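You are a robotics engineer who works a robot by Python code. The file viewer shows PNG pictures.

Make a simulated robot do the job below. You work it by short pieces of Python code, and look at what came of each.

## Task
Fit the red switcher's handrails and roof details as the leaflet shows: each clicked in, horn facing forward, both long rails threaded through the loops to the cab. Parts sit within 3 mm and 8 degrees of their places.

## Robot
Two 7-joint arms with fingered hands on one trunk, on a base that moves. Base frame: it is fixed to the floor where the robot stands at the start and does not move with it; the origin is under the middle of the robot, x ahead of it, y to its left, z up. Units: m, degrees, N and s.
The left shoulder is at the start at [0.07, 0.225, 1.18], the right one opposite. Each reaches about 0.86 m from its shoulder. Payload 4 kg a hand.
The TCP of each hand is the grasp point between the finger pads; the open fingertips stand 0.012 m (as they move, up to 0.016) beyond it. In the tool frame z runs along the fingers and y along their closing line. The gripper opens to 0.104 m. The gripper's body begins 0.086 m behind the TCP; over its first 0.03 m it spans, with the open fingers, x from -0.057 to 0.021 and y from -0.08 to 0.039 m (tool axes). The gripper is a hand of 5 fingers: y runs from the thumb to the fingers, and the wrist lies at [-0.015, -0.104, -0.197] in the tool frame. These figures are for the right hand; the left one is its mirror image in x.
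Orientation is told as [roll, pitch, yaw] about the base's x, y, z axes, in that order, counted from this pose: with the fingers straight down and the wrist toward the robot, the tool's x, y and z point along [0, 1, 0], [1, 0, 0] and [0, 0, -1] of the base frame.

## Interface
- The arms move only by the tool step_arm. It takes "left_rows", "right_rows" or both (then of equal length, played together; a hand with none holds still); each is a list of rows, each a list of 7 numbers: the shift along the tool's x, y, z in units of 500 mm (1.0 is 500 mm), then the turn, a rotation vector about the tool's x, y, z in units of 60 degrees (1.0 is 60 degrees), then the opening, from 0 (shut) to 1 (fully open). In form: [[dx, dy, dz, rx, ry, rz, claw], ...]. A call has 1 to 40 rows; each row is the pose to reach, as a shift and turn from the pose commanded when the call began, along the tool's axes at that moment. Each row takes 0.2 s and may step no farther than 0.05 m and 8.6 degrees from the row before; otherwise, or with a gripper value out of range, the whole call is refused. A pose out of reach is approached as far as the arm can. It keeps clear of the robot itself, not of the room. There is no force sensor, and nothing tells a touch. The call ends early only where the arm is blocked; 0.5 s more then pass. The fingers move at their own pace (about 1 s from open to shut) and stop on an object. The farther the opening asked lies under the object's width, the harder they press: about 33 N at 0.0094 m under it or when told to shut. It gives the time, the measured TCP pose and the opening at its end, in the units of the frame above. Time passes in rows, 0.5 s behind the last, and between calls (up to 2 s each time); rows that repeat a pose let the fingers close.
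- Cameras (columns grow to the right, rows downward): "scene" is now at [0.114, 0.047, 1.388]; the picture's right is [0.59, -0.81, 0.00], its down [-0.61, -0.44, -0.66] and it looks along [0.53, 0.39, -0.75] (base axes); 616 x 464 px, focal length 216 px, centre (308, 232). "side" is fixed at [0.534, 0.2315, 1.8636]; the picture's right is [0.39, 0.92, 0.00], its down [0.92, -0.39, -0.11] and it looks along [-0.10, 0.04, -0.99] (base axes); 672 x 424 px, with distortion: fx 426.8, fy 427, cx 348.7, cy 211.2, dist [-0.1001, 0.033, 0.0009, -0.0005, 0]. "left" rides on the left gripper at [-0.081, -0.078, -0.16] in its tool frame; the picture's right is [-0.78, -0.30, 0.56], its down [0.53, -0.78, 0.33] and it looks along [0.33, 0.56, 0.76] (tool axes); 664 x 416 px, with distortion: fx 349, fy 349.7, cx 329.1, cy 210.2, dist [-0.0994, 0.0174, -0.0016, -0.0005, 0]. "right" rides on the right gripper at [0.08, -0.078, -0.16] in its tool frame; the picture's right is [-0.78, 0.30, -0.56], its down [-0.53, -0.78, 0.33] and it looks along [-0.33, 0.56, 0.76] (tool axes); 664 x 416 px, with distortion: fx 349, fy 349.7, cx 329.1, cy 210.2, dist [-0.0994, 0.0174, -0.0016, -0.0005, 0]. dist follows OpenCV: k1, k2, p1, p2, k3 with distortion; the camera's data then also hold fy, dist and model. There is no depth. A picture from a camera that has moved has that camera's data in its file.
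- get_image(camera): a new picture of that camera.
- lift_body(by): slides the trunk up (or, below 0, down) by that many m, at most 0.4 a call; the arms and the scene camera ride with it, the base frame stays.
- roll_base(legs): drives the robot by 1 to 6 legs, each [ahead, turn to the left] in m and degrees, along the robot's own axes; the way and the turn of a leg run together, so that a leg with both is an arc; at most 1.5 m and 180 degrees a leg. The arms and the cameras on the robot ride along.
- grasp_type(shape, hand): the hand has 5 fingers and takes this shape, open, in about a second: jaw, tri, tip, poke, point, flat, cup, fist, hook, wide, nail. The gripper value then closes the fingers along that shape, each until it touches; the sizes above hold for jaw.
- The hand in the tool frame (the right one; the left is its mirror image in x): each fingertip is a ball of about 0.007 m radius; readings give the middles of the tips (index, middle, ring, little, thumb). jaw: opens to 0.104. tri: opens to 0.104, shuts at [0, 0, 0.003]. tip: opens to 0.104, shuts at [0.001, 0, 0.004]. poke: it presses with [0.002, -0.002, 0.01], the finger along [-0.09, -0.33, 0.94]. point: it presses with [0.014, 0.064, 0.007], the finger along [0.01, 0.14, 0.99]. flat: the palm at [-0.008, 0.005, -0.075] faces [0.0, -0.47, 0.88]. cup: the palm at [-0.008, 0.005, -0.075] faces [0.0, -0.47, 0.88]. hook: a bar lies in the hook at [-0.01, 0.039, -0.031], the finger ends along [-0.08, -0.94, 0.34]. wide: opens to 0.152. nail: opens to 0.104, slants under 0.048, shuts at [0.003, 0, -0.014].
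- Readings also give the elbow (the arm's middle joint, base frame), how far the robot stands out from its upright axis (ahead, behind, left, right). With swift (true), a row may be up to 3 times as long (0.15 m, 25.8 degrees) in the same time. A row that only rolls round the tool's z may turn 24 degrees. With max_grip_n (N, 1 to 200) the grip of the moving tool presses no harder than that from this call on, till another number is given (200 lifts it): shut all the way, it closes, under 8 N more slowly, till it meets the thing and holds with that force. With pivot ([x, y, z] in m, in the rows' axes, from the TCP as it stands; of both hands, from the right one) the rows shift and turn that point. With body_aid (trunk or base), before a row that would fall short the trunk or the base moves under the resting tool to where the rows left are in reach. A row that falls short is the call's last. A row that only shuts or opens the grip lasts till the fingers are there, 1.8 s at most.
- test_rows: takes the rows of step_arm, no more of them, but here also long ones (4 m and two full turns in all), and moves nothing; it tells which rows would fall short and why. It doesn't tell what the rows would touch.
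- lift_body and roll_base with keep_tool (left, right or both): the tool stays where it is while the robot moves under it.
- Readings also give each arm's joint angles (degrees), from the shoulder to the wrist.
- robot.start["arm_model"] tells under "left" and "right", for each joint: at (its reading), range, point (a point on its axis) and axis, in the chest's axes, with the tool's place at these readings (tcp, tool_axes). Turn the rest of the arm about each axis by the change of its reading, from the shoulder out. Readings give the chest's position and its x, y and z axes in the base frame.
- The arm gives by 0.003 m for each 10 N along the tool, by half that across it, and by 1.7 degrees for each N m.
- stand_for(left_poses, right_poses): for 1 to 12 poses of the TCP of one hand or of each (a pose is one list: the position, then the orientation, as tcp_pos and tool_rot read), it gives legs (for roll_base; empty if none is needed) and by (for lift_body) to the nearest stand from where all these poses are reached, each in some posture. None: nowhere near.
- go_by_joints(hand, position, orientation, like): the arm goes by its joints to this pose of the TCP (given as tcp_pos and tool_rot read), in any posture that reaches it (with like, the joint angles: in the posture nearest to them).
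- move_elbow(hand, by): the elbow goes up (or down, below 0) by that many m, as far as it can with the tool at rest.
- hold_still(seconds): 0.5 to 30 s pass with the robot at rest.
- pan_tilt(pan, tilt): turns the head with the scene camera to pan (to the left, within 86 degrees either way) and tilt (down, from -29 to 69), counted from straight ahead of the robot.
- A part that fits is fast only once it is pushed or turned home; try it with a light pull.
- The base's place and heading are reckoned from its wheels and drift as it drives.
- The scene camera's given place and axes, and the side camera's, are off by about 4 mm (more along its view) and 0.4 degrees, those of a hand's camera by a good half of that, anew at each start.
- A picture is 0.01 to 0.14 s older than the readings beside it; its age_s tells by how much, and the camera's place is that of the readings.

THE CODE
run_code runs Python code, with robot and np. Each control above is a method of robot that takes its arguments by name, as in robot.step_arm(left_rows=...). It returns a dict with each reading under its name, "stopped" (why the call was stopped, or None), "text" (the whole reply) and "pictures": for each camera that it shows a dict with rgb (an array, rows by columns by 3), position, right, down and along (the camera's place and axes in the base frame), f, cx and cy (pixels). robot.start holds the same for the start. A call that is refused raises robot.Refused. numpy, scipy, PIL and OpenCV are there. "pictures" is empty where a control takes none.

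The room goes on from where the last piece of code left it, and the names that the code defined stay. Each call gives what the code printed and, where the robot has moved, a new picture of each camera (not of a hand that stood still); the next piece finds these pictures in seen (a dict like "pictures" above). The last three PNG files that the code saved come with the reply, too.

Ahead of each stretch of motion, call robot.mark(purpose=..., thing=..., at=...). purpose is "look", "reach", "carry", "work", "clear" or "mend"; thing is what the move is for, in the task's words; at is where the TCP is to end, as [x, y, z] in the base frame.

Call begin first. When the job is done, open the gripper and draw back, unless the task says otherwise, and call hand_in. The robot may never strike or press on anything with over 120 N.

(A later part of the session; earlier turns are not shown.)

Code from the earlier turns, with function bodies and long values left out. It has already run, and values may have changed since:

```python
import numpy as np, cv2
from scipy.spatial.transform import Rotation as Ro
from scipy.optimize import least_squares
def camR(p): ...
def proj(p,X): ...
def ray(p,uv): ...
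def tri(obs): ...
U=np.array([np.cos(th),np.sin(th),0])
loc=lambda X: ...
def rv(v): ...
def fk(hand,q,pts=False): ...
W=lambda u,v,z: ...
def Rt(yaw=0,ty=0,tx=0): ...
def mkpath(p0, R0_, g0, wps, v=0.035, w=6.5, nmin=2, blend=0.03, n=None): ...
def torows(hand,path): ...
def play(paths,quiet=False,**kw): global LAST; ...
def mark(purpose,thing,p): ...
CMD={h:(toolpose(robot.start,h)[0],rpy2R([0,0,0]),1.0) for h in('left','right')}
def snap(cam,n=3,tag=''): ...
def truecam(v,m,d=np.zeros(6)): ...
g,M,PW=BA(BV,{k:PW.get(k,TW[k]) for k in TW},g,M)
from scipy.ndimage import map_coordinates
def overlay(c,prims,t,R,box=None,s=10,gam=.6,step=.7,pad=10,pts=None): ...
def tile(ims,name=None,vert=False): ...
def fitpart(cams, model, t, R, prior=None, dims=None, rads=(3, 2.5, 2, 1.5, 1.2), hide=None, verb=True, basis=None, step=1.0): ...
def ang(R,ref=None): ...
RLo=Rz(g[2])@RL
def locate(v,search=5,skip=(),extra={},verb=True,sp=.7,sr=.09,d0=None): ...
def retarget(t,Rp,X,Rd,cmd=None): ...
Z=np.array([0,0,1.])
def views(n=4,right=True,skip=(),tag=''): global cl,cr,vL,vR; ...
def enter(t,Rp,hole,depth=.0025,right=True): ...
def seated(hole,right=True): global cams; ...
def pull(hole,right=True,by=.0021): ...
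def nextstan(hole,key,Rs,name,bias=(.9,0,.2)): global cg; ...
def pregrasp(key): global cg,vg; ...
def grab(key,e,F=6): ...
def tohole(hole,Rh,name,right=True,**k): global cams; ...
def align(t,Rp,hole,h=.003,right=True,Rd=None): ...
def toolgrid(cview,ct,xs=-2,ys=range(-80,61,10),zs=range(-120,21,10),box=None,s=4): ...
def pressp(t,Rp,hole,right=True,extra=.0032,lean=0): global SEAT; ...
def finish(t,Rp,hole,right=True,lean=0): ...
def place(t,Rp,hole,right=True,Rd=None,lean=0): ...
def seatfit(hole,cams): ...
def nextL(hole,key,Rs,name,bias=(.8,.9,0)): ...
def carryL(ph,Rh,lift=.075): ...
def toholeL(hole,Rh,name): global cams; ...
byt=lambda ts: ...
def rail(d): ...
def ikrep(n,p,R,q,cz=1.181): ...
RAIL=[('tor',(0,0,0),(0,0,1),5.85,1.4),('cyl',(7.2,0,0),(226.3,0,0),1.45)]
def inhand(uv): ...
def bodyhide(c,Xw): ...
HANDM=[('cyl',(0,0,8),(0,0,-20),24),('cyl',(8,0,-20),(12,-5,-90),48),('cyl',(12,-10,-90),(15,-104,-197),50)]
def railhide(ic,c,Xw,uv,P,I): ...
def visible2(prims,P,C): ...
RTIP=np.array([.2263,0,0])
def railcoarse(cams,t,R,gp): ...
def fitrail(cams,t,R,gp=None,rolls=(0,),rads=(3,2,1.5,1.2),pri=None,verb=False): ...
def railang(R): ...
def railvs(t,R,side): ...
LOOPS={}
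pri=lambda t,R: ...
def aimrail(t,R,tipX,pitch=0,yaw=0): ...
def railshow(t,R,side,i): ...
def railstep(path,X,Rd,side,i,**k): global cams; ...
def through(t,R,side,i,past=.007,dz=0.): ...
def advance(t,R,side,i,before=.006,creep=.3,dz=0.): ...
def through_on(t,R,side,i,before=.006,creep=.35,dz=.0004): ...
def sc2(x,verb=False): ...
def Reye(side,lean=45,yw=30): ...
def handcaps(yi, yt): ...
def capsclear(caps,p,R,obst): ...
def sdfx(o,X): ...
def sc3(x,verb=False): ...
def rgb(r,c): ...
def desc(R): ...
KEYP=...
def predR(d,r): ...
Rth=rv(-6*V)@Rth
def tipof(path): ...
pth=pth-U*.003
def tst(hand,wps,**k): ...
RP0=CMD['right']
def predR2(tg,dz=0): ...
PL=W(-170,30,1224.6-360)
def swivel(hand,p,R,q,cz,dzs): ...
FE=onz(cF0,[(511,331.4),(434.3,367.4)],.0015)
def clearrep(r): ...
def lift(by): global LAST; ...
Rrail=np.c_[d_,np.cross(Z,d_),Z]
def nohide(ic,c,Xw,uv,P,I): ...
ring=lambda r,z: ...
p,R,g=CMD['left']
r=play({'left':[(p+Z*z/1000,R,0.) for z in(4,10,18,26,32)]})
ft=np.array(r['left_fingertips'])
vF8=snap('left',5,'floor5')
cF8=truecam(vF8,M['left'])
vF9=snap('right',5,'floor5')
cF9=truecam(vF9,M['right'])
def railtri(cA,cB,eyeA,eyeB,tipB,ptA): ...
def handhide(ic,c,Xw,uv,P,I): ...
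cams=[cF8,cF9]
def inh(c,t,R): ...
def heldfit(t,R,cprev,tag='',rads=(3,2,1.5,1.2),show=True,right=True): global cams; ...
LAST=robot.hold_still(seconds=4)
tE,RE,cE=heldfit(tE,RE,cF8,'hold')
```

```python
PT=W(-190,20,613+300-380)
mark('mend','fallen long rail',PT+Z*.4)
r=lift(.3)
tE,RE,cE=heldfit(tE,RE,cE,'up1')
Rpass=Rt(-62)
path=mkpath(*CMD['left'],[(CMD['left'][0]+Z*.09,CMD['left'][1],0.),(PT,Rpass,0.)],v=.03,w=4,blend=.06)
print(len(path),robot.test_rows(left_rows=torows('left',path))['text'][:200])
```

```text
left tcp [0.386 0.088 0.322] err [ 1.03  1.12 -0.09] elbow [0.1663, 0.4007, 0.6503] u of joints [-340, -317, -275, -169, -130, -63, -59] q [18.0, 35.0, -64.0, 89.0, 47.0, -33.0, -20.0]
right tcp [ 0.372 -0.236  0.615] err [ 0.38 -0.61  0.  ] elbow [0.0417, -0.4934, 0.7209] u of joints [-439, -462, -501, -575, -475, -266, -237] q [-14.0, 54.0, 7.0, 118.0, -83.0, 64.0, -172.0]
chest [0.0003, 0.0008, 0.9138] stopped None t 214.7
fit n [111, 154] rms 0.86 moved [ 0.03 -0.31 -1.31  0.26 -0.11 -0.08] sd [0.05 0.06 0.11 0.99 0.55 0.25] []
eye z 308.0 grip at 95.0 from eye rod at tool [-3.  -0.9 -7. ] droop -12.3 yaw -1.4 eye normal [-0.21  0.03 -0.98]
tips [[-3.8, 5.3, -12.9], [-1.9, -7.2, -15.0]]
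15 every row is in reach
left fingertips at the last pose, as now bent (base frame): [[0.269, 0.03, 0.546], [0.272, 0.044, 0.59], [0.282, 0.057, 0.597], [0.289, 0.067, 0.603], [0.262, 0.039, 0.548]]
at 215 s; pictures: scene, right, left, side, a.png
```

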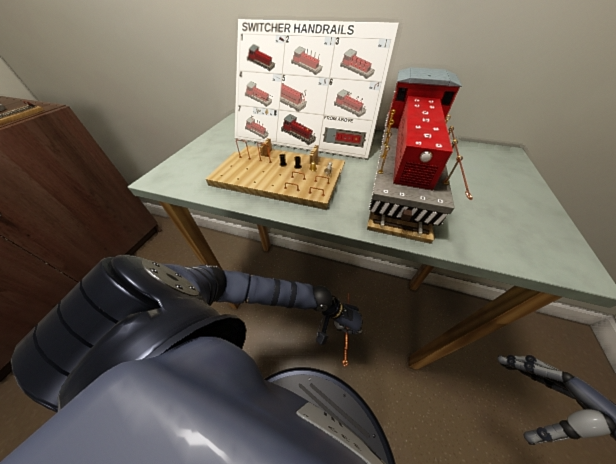

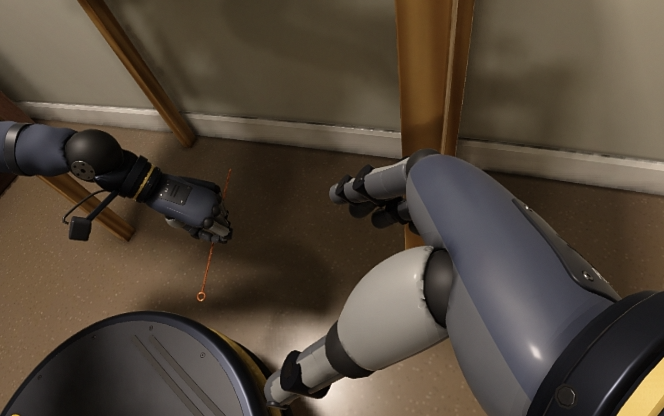

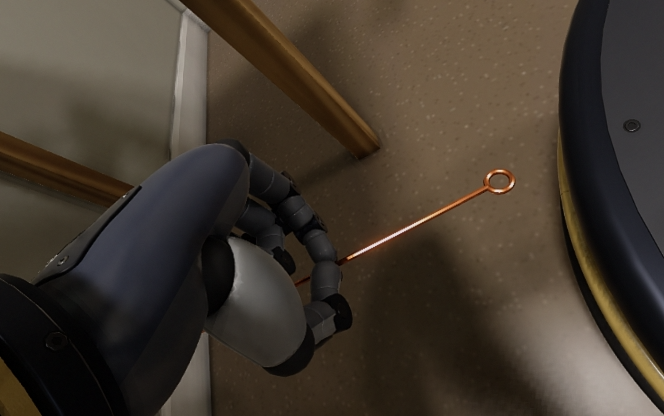

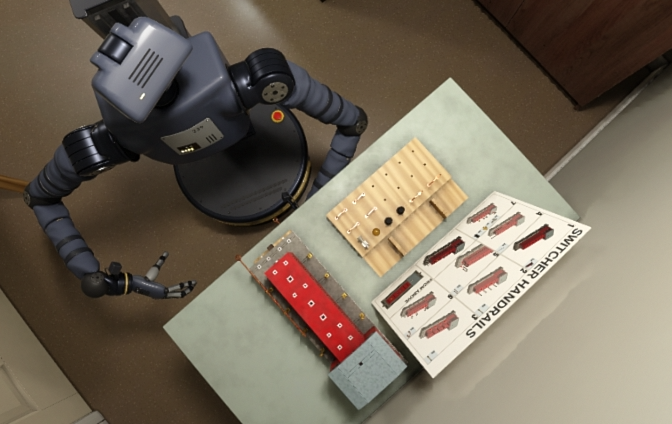

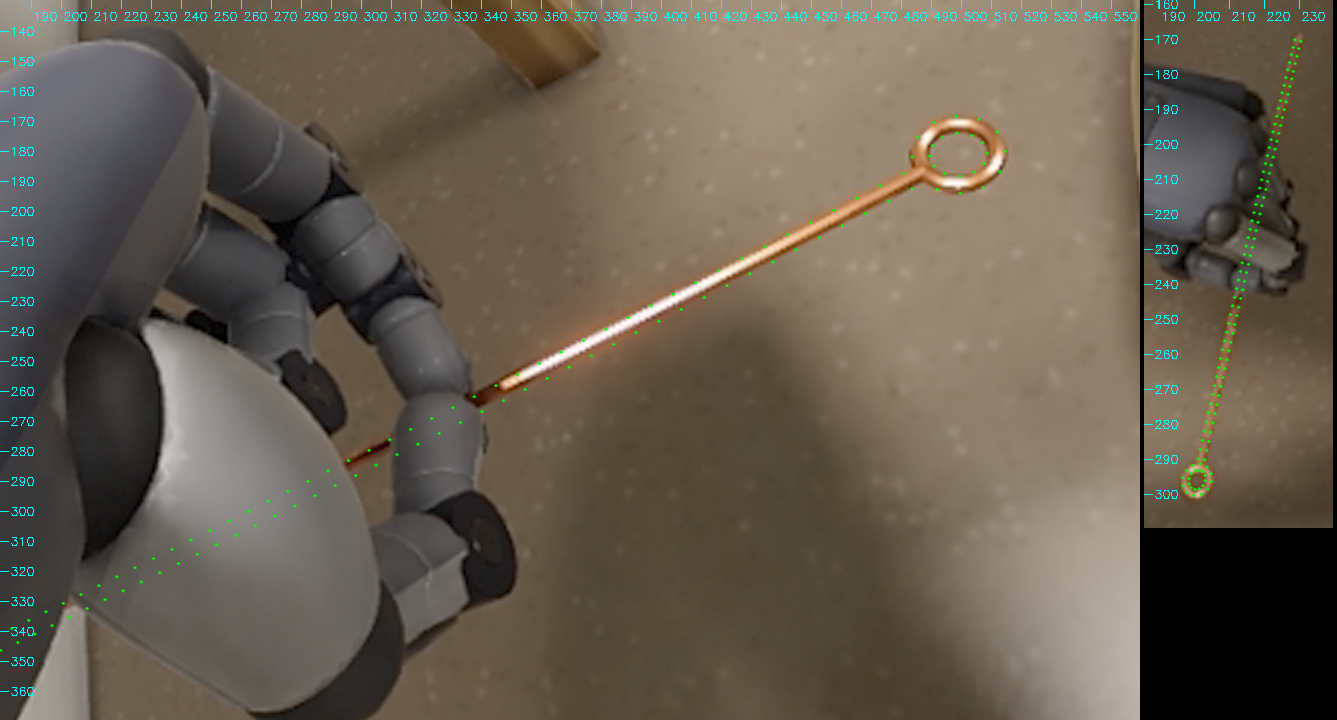

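```python
def simik(hand,q,path,cz):
    q=np.array(q,float); out=[]
    for p,R,_ in path:
        for it in range(6):
            pp,RR=fk(hand,q); e=np.r_[p-[0,0,cz]-pp,.2*Ro.from_matrix(R@RR.T).as_rotvec()]; J=np.zeros((6,7))
            for j in range(7):
                q2=q.copy(); q2[j]+=.1; p2,R2=fk(hand,q2); J[:,j]=np.r_[p2-pp,.2*Ro.from_matrix(R2@RR.T).as_rotvec()]/.1
            q=q+np.linalg.pinv(J,1e-4)@e
        out.append((q.copy(),fk(hand,q,True)[2][3]+[0,0,cz]))
    return out
o=simik('left',[63,74,-100,142,40,-17,12],mkpath(pth,Rth,0.,[(PL,Rt(-82),0.)],n=11),1.2246); print('check',o[-1][0].round(0),o[-1][1].round(3),'actual [53,49,-95,141,28,-58,36] [0.2535,0.4622,1.0815]')
for q,e in simik('left',LAST['left_joint angles'],path,.9138)[::2]: print(q.round(0),e.round(3),round(loc(e)[0]*1000))
```

```text
check [ 52.  49. -95. 141.  28. -57.  36.] [0.252 0.461 1.083] actual [53,49,-95,141,28,-58,36] [0.2535,0.4622,1.0815]
[ 18.  35. -64.  90.  47. -33. -20.] [0.166 0.401 0.651] -170
[ 18.  38. -62.  96.  45. -37. -16.] [0.165 0.413 0.659] -167
[ 18.  41. -60. 107.  41. -45.  -9.] [0.16  0.427 0.668] -167
[ 14.  41. -57. 117.  33. -52.   2.] [0.144 0.43  0.666] -182
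[ 10.  40. -55. 126.  24. -59.  11.] [0.126 0.425 0.657] -200
[  6.  38. -55. 133.  15. -68.  19.] [0.11  0.414 0.646] -219
[  3.  34. -56. 139.   8. -76.  23.] [0.098 0.397 0.633] -236
[  3.  33. -57. 141.   5. -79.  25.] [0.093 0.39  0.629] -242
at 215 s; pictures: none, as the robot has not moved
```

```python
r=play({'left':path}); clearrep(r)
tE,RE,cE=heldfit(tE,RE,cE,'pass')
print('tip',(loc(tE+RE@RTIP)*1000).round(0),'eye',(loc(tE)*1000).round(0))
```

```text
left t 218.2 uvz [-189.8   20.1  531.6] err [ 0.2  0.1 -1.4] [ 0.27 -0.08  0.05] w 0.0 q [2, 32, -57, 141, 5, -80, 24]
left tcp [0.269 0.036 0.532] err [ 0.19  0.1  -1.4 ] elbow [0.0919, 0.3872, 0.627] u of joints [-340, -317, -297, -243, -233, -226, -210] q [2.0, 32.0, -57.0, 141.0, 5.0, -80.0, 24.0]
right tcp [ 0.372 -0.236  0.615] err [ 0.26 -0.67  0.1 ] elbow [0.0417, -0.4934, 0.7209] u of joints [-439, -462, -501, -575, -475, -266, -237] q [-14.0, 54.0, 7.0, 118.0, -83.0, 64.0, -172.0]
chest [0.0003, 0.0008, 0.9138] stopped None t 218.2
fit n [60, 152] rms 0.82 moved [-0.09  0.33  0.75  0.12 -0.26 -0.24] sd [0.05 0.05 0.06 0.7  0.78 0.24] []
eye z 518.6 grip at 94.9 from eye rod at tool [-3.  -0.9 -8.2] droop -12.5 yaw -1.2 eye normal [-0.22  0.03 -0.98]
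tips [[-3.8, 5.3, -12.9], [-1.9, -7.2, -15.0]]
tip [-83.  82. 568.] eye [-275.  -25.  519.]
at 218 s; pictures: scene, left, side, a.png
```

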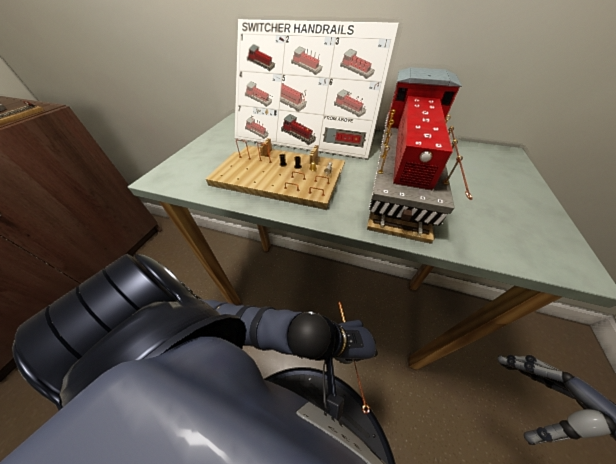

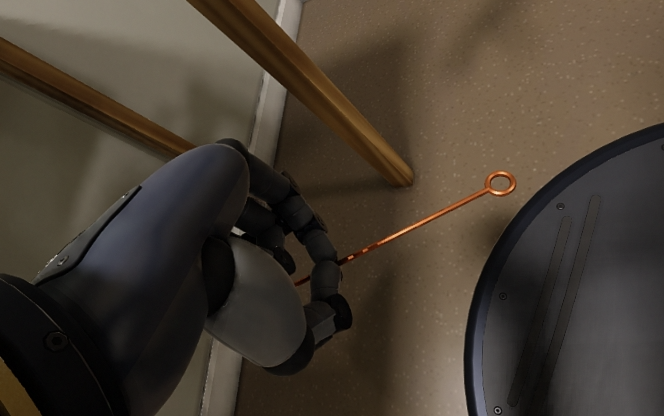

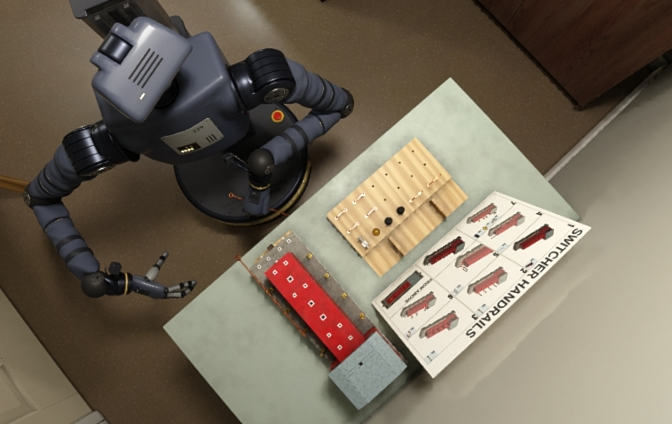

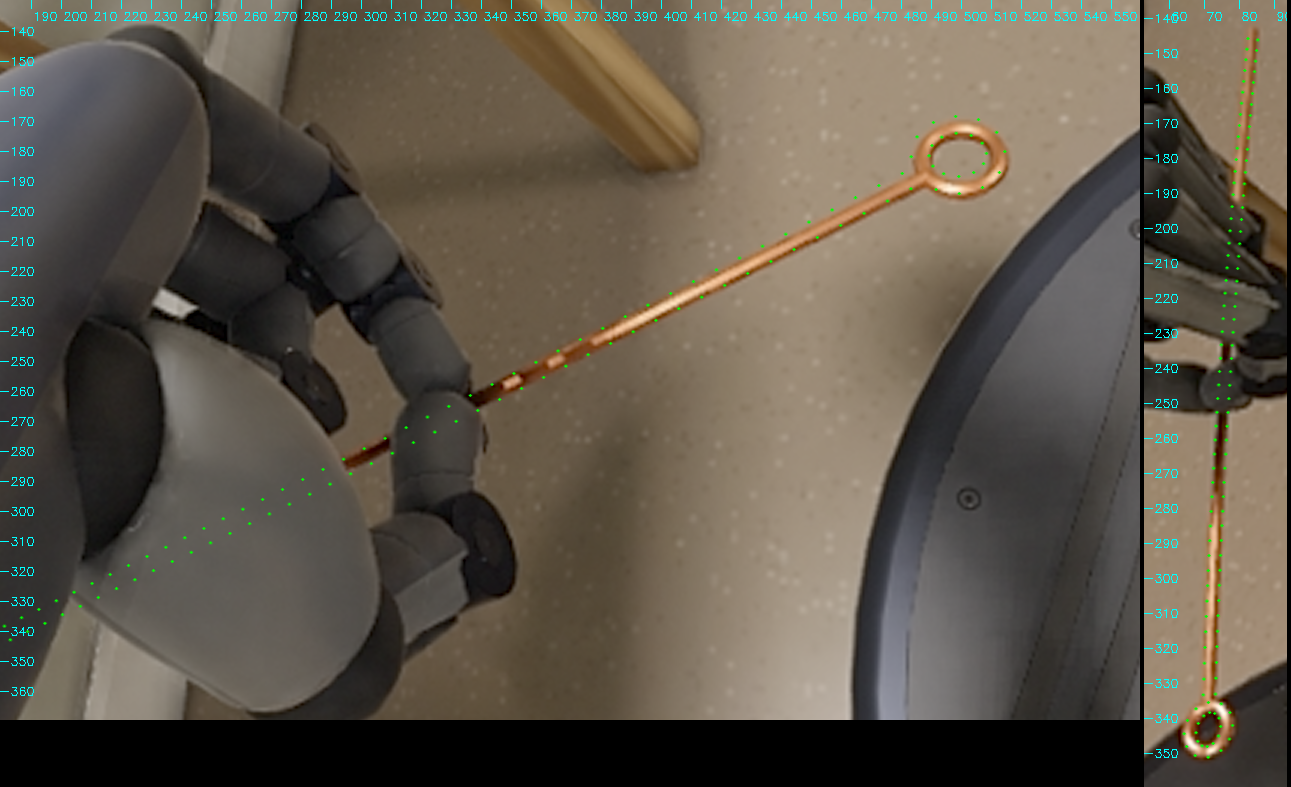

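```python
r=lift(.36)
tE,RE,cE=heldfit(tE,RE,cE,'up2',show=False)
GP=.095
tg,X,Rd=aimrail(tE,RE,LOOPS['L1']-U*.012)
print('target',(loc(tg[0])*1000).round(1),desc(tg[1]),'rail angles',railang(Rd).round(1))
# take the roll out so that the eye lies flat
Rd=RLo.copy(); X=LOOPS['L1']-U*.012-Rd@RTIP; tg=retarget(tE,RE,X,Rd); print('target',(loc(tg[0])*1000).round(1),desc(tg[1]))
path=mkpath(*CMD['left'],[(tg[0]-U*.04+Z*.003,tg[1],0.),tg],v=.025,w=4,blend=.03)
p0,R0__,_=CMD['left']
for a,b,_ in path[::2]: print((loc(a+b@R0__.T@(tE+RE@RTIP-p0))*1000).round(0),end=' ')
print(len(path),robot.test_rows(left_rows=torows('left',path))['text'][:200])
for dr in(0,-4,-8):
    tgR=(RP0[0]-U*.012,rv(dr*U)@RP0[1],1.); c=predR2(tgR); print(dr,tst('right',[tgR]),{k:proj(c,X_)[0].round(0).tolist() for k,X_ in KEYP.items()})
```

```text
left tcp [0.268 0.035 0.891] err [-0.98  0.07 -1.7 ] elbow [0.091, 0.3932, 0.9875] u of joints [-340, -317, -297, -242, -232, -226, -210] q [2.0, 33.0, -57.0, 141.0, 5.0, -79.0, 24.0]
right tcp [ 0.371 -0.236  0.974] err [-0.72  0.19 -0.7 ] elbow [0.0387, -0.496, 1.0817] u of joints [-440, -462, -502, -576, -476, -267, -238] q [-14.0, 54.0, 7.0, 117.0, -83.0, 64.0, -173.0]
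chest [0.0001, 0.0005, 1.2742] stopped None t 222.8
fit n [90, 148] rms 0.74 moved [-0.78  1.   -0.22  1.38  0.46 -0.4 ] sd [0.04 0.05 0.06 0.62 0.69 0.23] []
eye z 877.8 grip at 95.0 from eye rod at tool [-3.  -1.  -9.1] droop -13.2 yaw -0.5 eye normal [-0.23  0.05 -0.97]
tips [[-3.8, 5.3, -12.9], [-1.9, -7.2, -15.0]]
target [-80.5  59.7 921.1] ('x', [0.97, 0.01, -0.23], 'y', [-0.01, -1.0, -0.06], 'z', [-0.23, 0.06, -0.97]) rail angles [ 6.6  0.  -0. ]
target [-80.5  58.8 921.2] ('x', [0.97, -0.02, -0.23], 'y', [-0.01, -1.0, 0.06], 'z', [-0.23, -0.05, -0.97])
[-79.  80. 930.] [-65.  78. 931.] [-44.  75. 931.] [-24.  70. 931.] [ -7.  65. 931.] [ 17.  61. 931.] [ 45.  60. 929.] 14 every row is in reach
left fingertips at the last pose, as now bent (base frame): [[0.36, 0.103, 0.935], [0.379, 0.12, 0.974], [0.394, 0.128, 0.977], [0.406, 0.133, 0.98], [0.359, 0.115, 0.936]]
0 right hand would fall short: row 8, 9 (row 8: joint 7 at its end (1 is at the shoulder); short by 0.003 m and 0.0 degrees; another posture of the arm reaches the last pose; with body_aid the robot looks for a place from which the rows are in reach) {'Leye0': [-59.0, 470.0], 'Lrail-100': [14.0, 370.0], 'Lrail-40': [54.0, 312.0], 'Reye': [116.0, 351.0], 'E1': [121.0, 295.0], 'E4': [172.0, 314.0], 'H': [215.0, 42.0], 'Htop': [200.0, 19.0], 'R4': [257.0, 108.0], 'cabR': [269.0, 88.0]}
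-4 every row is in reach {'Leye0': [-93.0, 470.0], 'Lrail-100': [-9.0, 363.0], 'Lrail-40': [33.0, 303.0], 'Reye': [102.0, 345.0], 'E1': [104.0, 287.0], 'E4': [158.0, 307.0], 'H': [208.0, 29.0], 'Htop': [194.0, 5.0], 'R4': [249.0, 99.0], 'cabR': [262.0, 80.0]}
-8 every row is in reach {'Leye0': [-134.0, 472.0], 'Lrail-100': [-34.0, 356.0], 'Lrail-40': [12.0, 294.0], 'Reye': [87.0, 340.0], 'E1': [87.0, 278.0], 'E4': [144.0, 301.0], 'H': [202.0, 16.0], 'Htop': [189.0, -11.0], 'R4': [242.0, 91.0], 'cabR': [256.0, 71.0]}
at 223 s; pictures: scene, right, left, side
```

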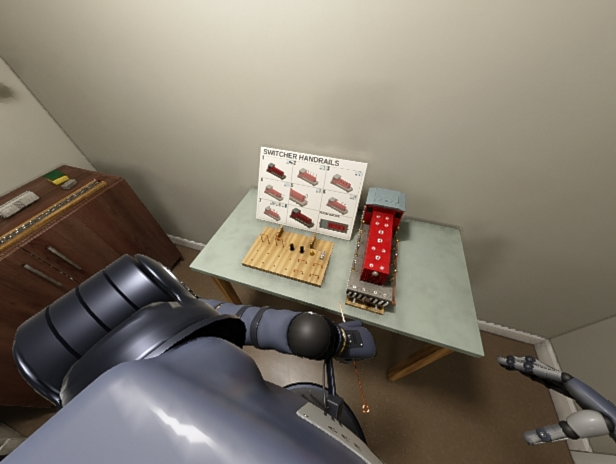

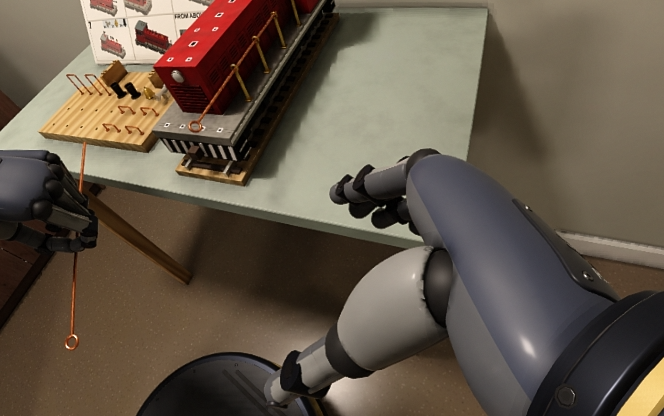

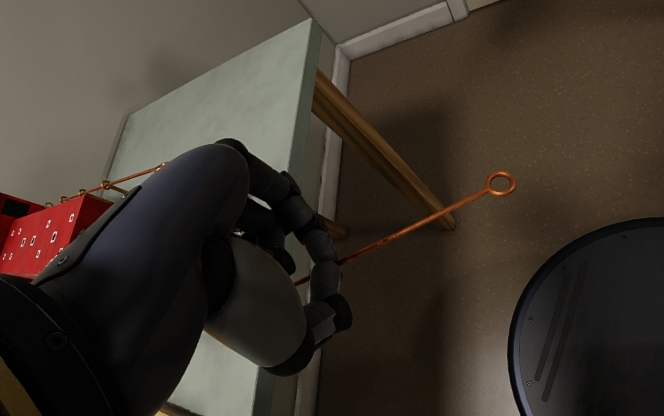

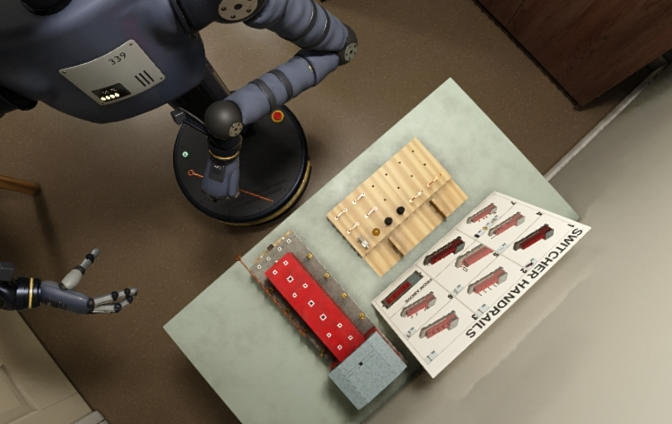

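```python
tgR=(RP0[0]-U*.035+Z*.012,rv(-1*U)@RP0[1],1.); c=predR2(tgR); print({k:proj(c,X_)[0].round(0).tolist() for k,X_ in KEYP.items()})
pr_=mkpath(*CMD['right'],[tgR],n=len(path))
tx=robot.test_rows(left_rows=torows('left',path),right_rows=torows('right',pr_))['text']; print(tx[:160])
if tx.startswith('every'):
    mark('carry','left long rail',tg[0])
    r=play({'left':path,'right':pr_})
    vR=snap('right',5,'back'); cr=locate(vR,d0=np.zeros(6)); w6=vR
    vL=snap('left',4,'railL0'); cl=locate(vL); cams=[cl,cr]
    tL1,RL1=fitrail(cams,X,Rd,gp=GP); railvs(tL1,RL1,'L'); inh(cl,tL1,RL1)
    tile([overlay(cl,RAIL,tL1,RL1,box=(150,130,560,416),s=2.6,step=3),overlay(cr,RAIL,tL1,RL1,box=(0,190,150,400),s=3.6,step=3)],'a.png')
```

```text
{'Leye0': [-30.0, 440.0], 'Lrail-100': [35.0, 348.0], 'Lrail-40': [72.0, 294.0], 'Reye': [138.0, 328.0], 'E1': [136.0, 279.0], 'E4': [187.0, 295.0], 'H': [227.0, 37.0], 'Htop': [214.0, 14.0], 'R4': [267.0, 101.0], 'cabR': [279.0, 83.0]}
every row is in reach
left fingertips at the last pose, as now bent (base frame): [[0.36, 0.103, 0.935], [0.379, 0.12, 0.974], [0.394, 0.128, 0.977], [0.406, 0.
left t 225.9 uvz [-81.6  58.  921.8] err [-1.1 -0.8  0.6] [-0.18 -0.13  0.07] w 0.0 q [25, 50, -45, 120, 79, -63, -21]
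right t 225.9 uvz [  15.8 -240.7  982.1] err [ 0.8 -0.7  0.1] [-0.03  0.02 -0.07] w 0.1037 q [29, 34, -21, 85, -89, 69, -170]
right marks ['G1a', 'G1b', 'G2a', 'G2b', 'G3a', 'G3b', 'G4a', 'G4b', 'E1', 'E2', 'E3', 'E4', 'B', 'S1', 'S2'] rms 0.04 d [-0.37 -0.29  0.03  0.03 -0.   -0.01] true-cmd [ 0.49 -1.    0.34] [-0.09 -0.04 -0.01]
left marks [] rms 0.00 d [0. 0. 0. 0. 0. 0.] true-cmd [-1.33 -0.01  0.22] [-0.15 -0.04  0.  ]
eye [-176.8   59.6  927.5] tip [ 49.5  59.9 930.8] roll,pitch(down),yaw [-0.12 -0.85  0.15]
  loop 1 rod-loop v,z [-0.32  2.4 ] tip to go 11.8;  loop 2 rod-loop v,z [-0.16  3.3 ] tip to go 71.8;  loop 3 rod-loop v,z [-0.01  4.19] tip to go 131.9;  loop 4 rod-loop v,z [0.14 5.08] tip to go 191.9;
eye z 927.5 grip at 93.7 from eye rod at tool [-3.  -0.4 -7. ] droop -14.3 yaw -0.4 eye normal [-0.25  0.06 -0.97]
at 226 s; pictures: scene, right, left, side, a.png
```

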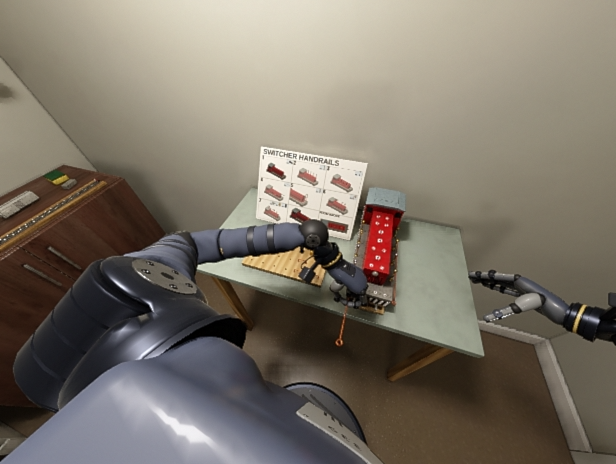

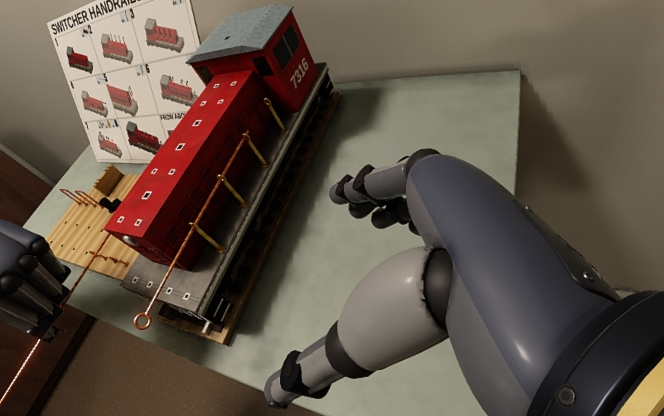

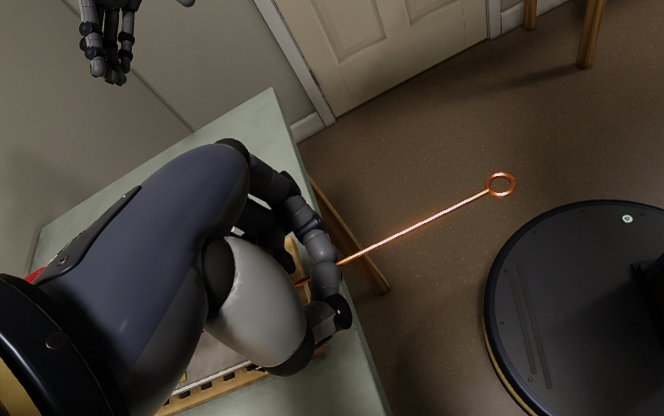

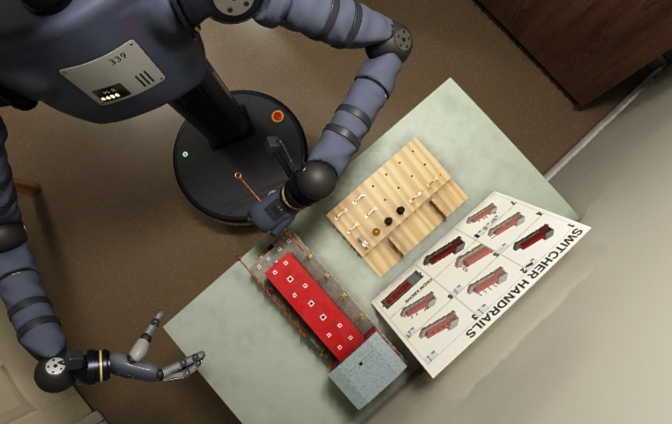

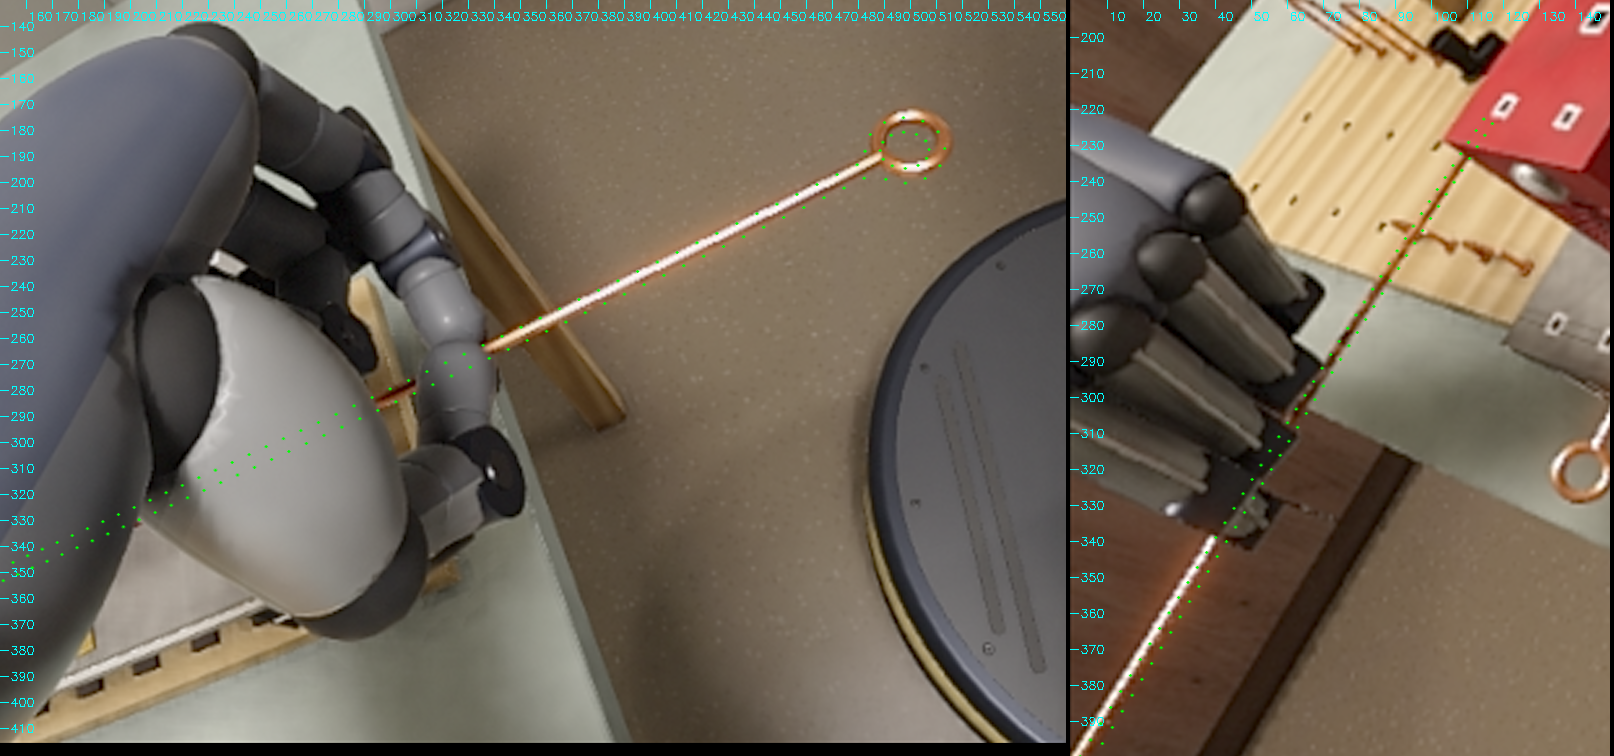

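```python
src='''
def rodcentres(c,t,R,hide,ic,s0=10,s1=224,step=2.5,half=4.5):
    xs=np.arange(s0,s1,step)/1000; X=t+np.outer(xs,R[:,0]); uv=proj(c,X); tg=proj(c,X+R[:,0]*1e-3)-uv; tg/=np.linalg.norm(tg,axis=1)[:,None]; nr=np.c_[-tg[:,1],tg[:,0]]
    wpx=.00145*c['f']/((X-c['position'])@camR(c)[2]); hid=hide(ic,c,X,uv,None,None); out=[]; H_,W_=c['f32'].shape[:2]
    for i in range(len(xs)):
        h=wpx[i]+half; s=np.arange(-h,h+.01,.25)
        if hid[i] or not(h<uv[i,0]<W_-1-h and h<uv[i,1]<H_-1-h): continue
        pr=0
        for o in(-1,0,1):
            Q=uv[i]+nr[i]*s[:,None]+o*tg[i]; pr=pr+np.stack([map_coordinates(c['f32'][...,k],[Q[:,1],Q[:,0]],order=1) for k in range(3)],-1)/3
        a=pr[:4].mean(0); b=pr[-4:].mean(0); bg=a+(b-a)*((s+h)/(2*h))[:,None]; d=np.linalg.norm(pr-bg,axis=1); m=d.max()
        if m<18 or np.linalg.norm(a-b)>.35*m or np.linalg.norm(a-b)>35: continue
        th=min(.42*m,45); k=np.where(d>th)[0]; i0,i1=k[0],k[-1]
        if i0<2 or i1>len(s)-3: continue
        e0=np.interp(th,d[i0-1:i0+1],s[i0-1:i0+1]); e1=np.interp(th,d[i1:i1+2][::-1],s[i1:i1+2][::-1])
        if not(-1.2<e1-e0-2*wpx[i]<2.2): continue
        out.append((xs[i],uv[i]+nr[i]*(e0+e1)/2,nr[i],wpx[i]))
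    return out
def rodfit(cams,t,R,hide,eye={},its=(5,3.5,2.5),verb=True,pri=None):
    for half in its:
        dat=[rodcentres(c,t,R,hide,i,half=half) for i,c in enumerate(cams)]
        def po(x):
            R1=rv(x[3]*R[:,1]+x[4]*R[:,2])@R; return t+R@[.11,0,0]+R@x[:3]/1000-R1@[.11,0,0],R1
        def f(x):
            t1,R1=po(x); r=[x/[3,10,10,10,10]]
            for c,d in zip(cams,dat):
                if d: r.append(((proj(c,t1+np.outer([a[0] for a in d],R1[:,0]))-np.array([a[1] for a in d]))*np.array([a[2] for a in d])).sum(1)/.3)
            for i,uv in eye.items(): r.append((proj(cams[i],t1)[0]-uv)/.3)
            if pri: r.append(pri(t1,R1))
            return np.concatenate(r)
        s=least_squares(f,np.zeros(5),loss='cauchy'); t,R=po(s.x)
    if verb:
        k=5
        for d in dat: print('  n',len(d),'span',[round(d[j][0]*1000) for j in(0,-1)] if d else '','rms px %.2f'%(np.sqrt((s.fun[k:k+len(d)]**2).mean())*.3 if d else 0),end=';'); k+=len(d)
        print('\\n eye',(loc(t)*1000).round(1),'tip',(loc(t+R@RTIP)*1000).round(1),'roll,pitch(down),yaw',railang(R).round(2))
    return t,R
def nailhide(ic,c,X,uv,P,I):
    m=bodyhide(c,X); ct=cams[0]; Xt=(X-ct['tp'])@ct['tR']*1000
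    if ic==0: return m|((uv[:,0]<338)&~((uv[:,0]>294)&(uv[:,0]<304)))
    return m|((Xt[:,0]>-17)&(Xt[:,0]<32))
'''
open('lib17.py','w').write(src); exec(src)
tL1,RL1=rodfit(cams,tL1,RL1,nailhide,eye={0:(500.7,184.2)}); railvs(tL1,RL1,'L'); inh(cl,tL1,RL1)
vS=snap('side',6,'railL0'); cS=truecam(vS,M['side'])
tile([overlay(cl,RAIL,tL1,RL1,box=(280,160,530,300),s=3.6,step=3),overlay(cr,RAIL,tL1,RL1,box=(0,210,130,400),s=4,step=3)],'a.png')
overlay_=overlay(cS,RAIL,tL1,RL1,box=(225,160,335,280),s=8,step=6,pts=proj(cS,[LOOPS['L1'],LOOPS['L2']])); tile([overlay_],'b.png')
```

```text
n 6 span [18, 115] rms px 0.40;  n 45 span [32, 210] rms px 0.15;
 eye [-178.    60.4  930.3] tip [ 48.3  59.8 930.1] roll,pitch(down),yaw [-0.12  0.06 -0.1 ]
  loop 1 rod-loop v,z [-0.45  1.49] tip to go 13.0;  loop 2 rod-loop v,z [-0.56  1.42] tip to go 73.0;  loop 3 rod-loop v,z [-0.66  1.36] tip to go 133.1;  loop 4 rod-loop v,z [-0.76  1.29] tip to go 193.1;
eye z 930.3 grip at 95.2 from eye rod at tool [-3.  -0.8 -8.4] droop -13.3 yaw -0.2 eye normal [-0.23  0.06 -0.97]
at 226 s; pictures: a.png, b.png
```

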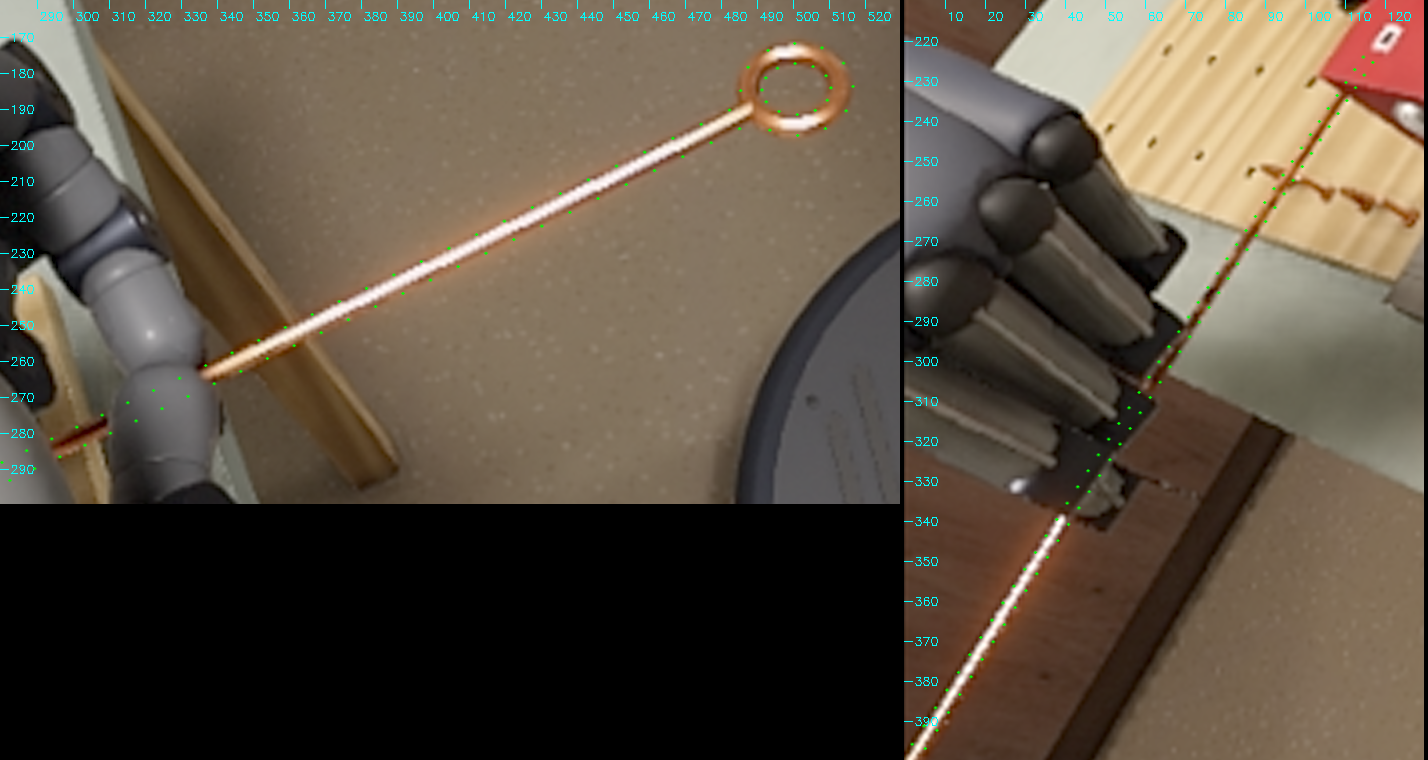

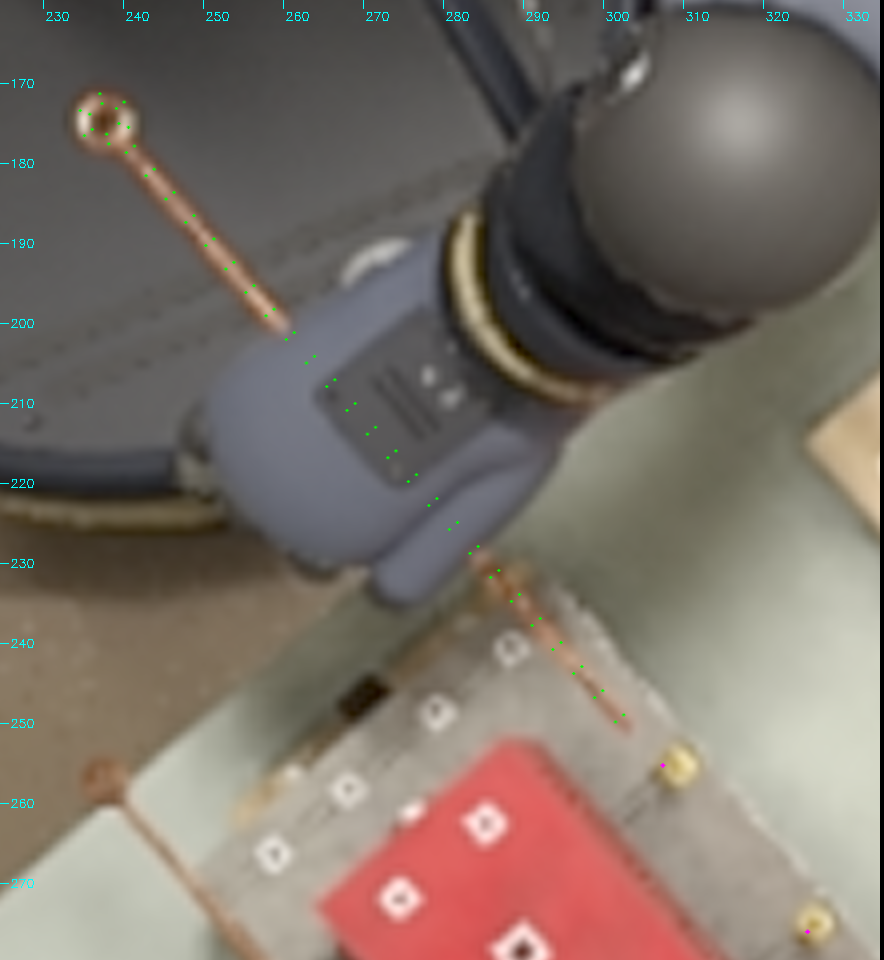

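```python
def eyepx(c,t,R):
    # centre of the eye by an edge fit of the ring alone
    t1,R1,_=fitpart([c],RAIL[:1],t,R,rads=(2.5,2,1.5),verb=False,prior=lambda a,b:np.r_[((a-t)@camR(c)[2])*1000/.3,ang(b,R)/3]); return proj(c,t1)[0]
def nailstep(path,X,Rd,**k):
    global cams,cS
    play({'left':path},**k); cams=views(4,True); cS=truecam(snap('side',4),M['side'])
    t,R=rodfit(cams,X,Rd,nailhide,eye={0:eyepx(cl,X,Rd)}); railvs(t,R,'L'); inh(cl,t,R)
    q=proj(cS,t+R@RTIP)[0]
    tile([overlay(cl,RAIL,t,R,box=(140,160,530,416),s=2.4,step=3),overlay(cr,RAIL,t,R,box=(0,200,150,400),s=3,step=3),overlay(cS,RAIL,t,R,box=np.r_[q-[40,40],q+[20,20]],s=8,step=6)],'a.png'); return t,R
C=LOOPS['L1']; s=((C-tL1)@RLo[:,0])/(RL1[:,0]@RLo[:,0]); e=C-(tL1+s*RL1[:,0]); go_=RL1[:,0]*(s-RTIP[0]+.008); p,Rc,_=CMD['left']
mark('work','thread the left long rail through the loops',p+e+U*.09)
path=[(p+e+go_*f,Rc,0.) for f in(.08,.25,.45,.65,.85,1)]
tL1,RL1=nailstep(path,tL1+e+go_,RL1)
```

```text
left t 227.6 uvz [-59.4  60.1 919.1] err [ 0.1  0.9 -0.6] [-0.18 -0.13  0.07] w 0.0 q [27, 49, -45, 116, 81, -64, -24]
left marks [] rms 0.00 d [0. 0. 0. 0. 0. 0.] true-cmd [-0.52  0.59 -1.02] [-0.2  -0.06  0.  ]
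  n 7 span [18, 112] rms px 0.49;  n 38 span [10, 188] rms px 0.17;
 eye [-156.1   61.1  928.6] tip [ 70.2  62.6 927.9] roll,pitch(down),yaw [-0.12  0.17  0.44]
  loop 1 rod-loop v,z [ 2.31 -0.65] tip to go -8.9;  loop 2 rod-loop v,z [ 2.77 -0.84] tip to go 51.1;  loop 3 rod-loop v,z [ 3.23 -1.02] tip to go 111.2;  loop 4 rod-loop v,z [ 3.69 -1.2 ] tip to go 171.2;
eye z 928.6 grip at 95.3 from eye rod at tool [-3.  -1.3 -9.3] droop -13.2 yaw -0.8 eye normal [-0.23  0.06 -0.97]
at 228 s; pictures: scene, left, side, a.png
```

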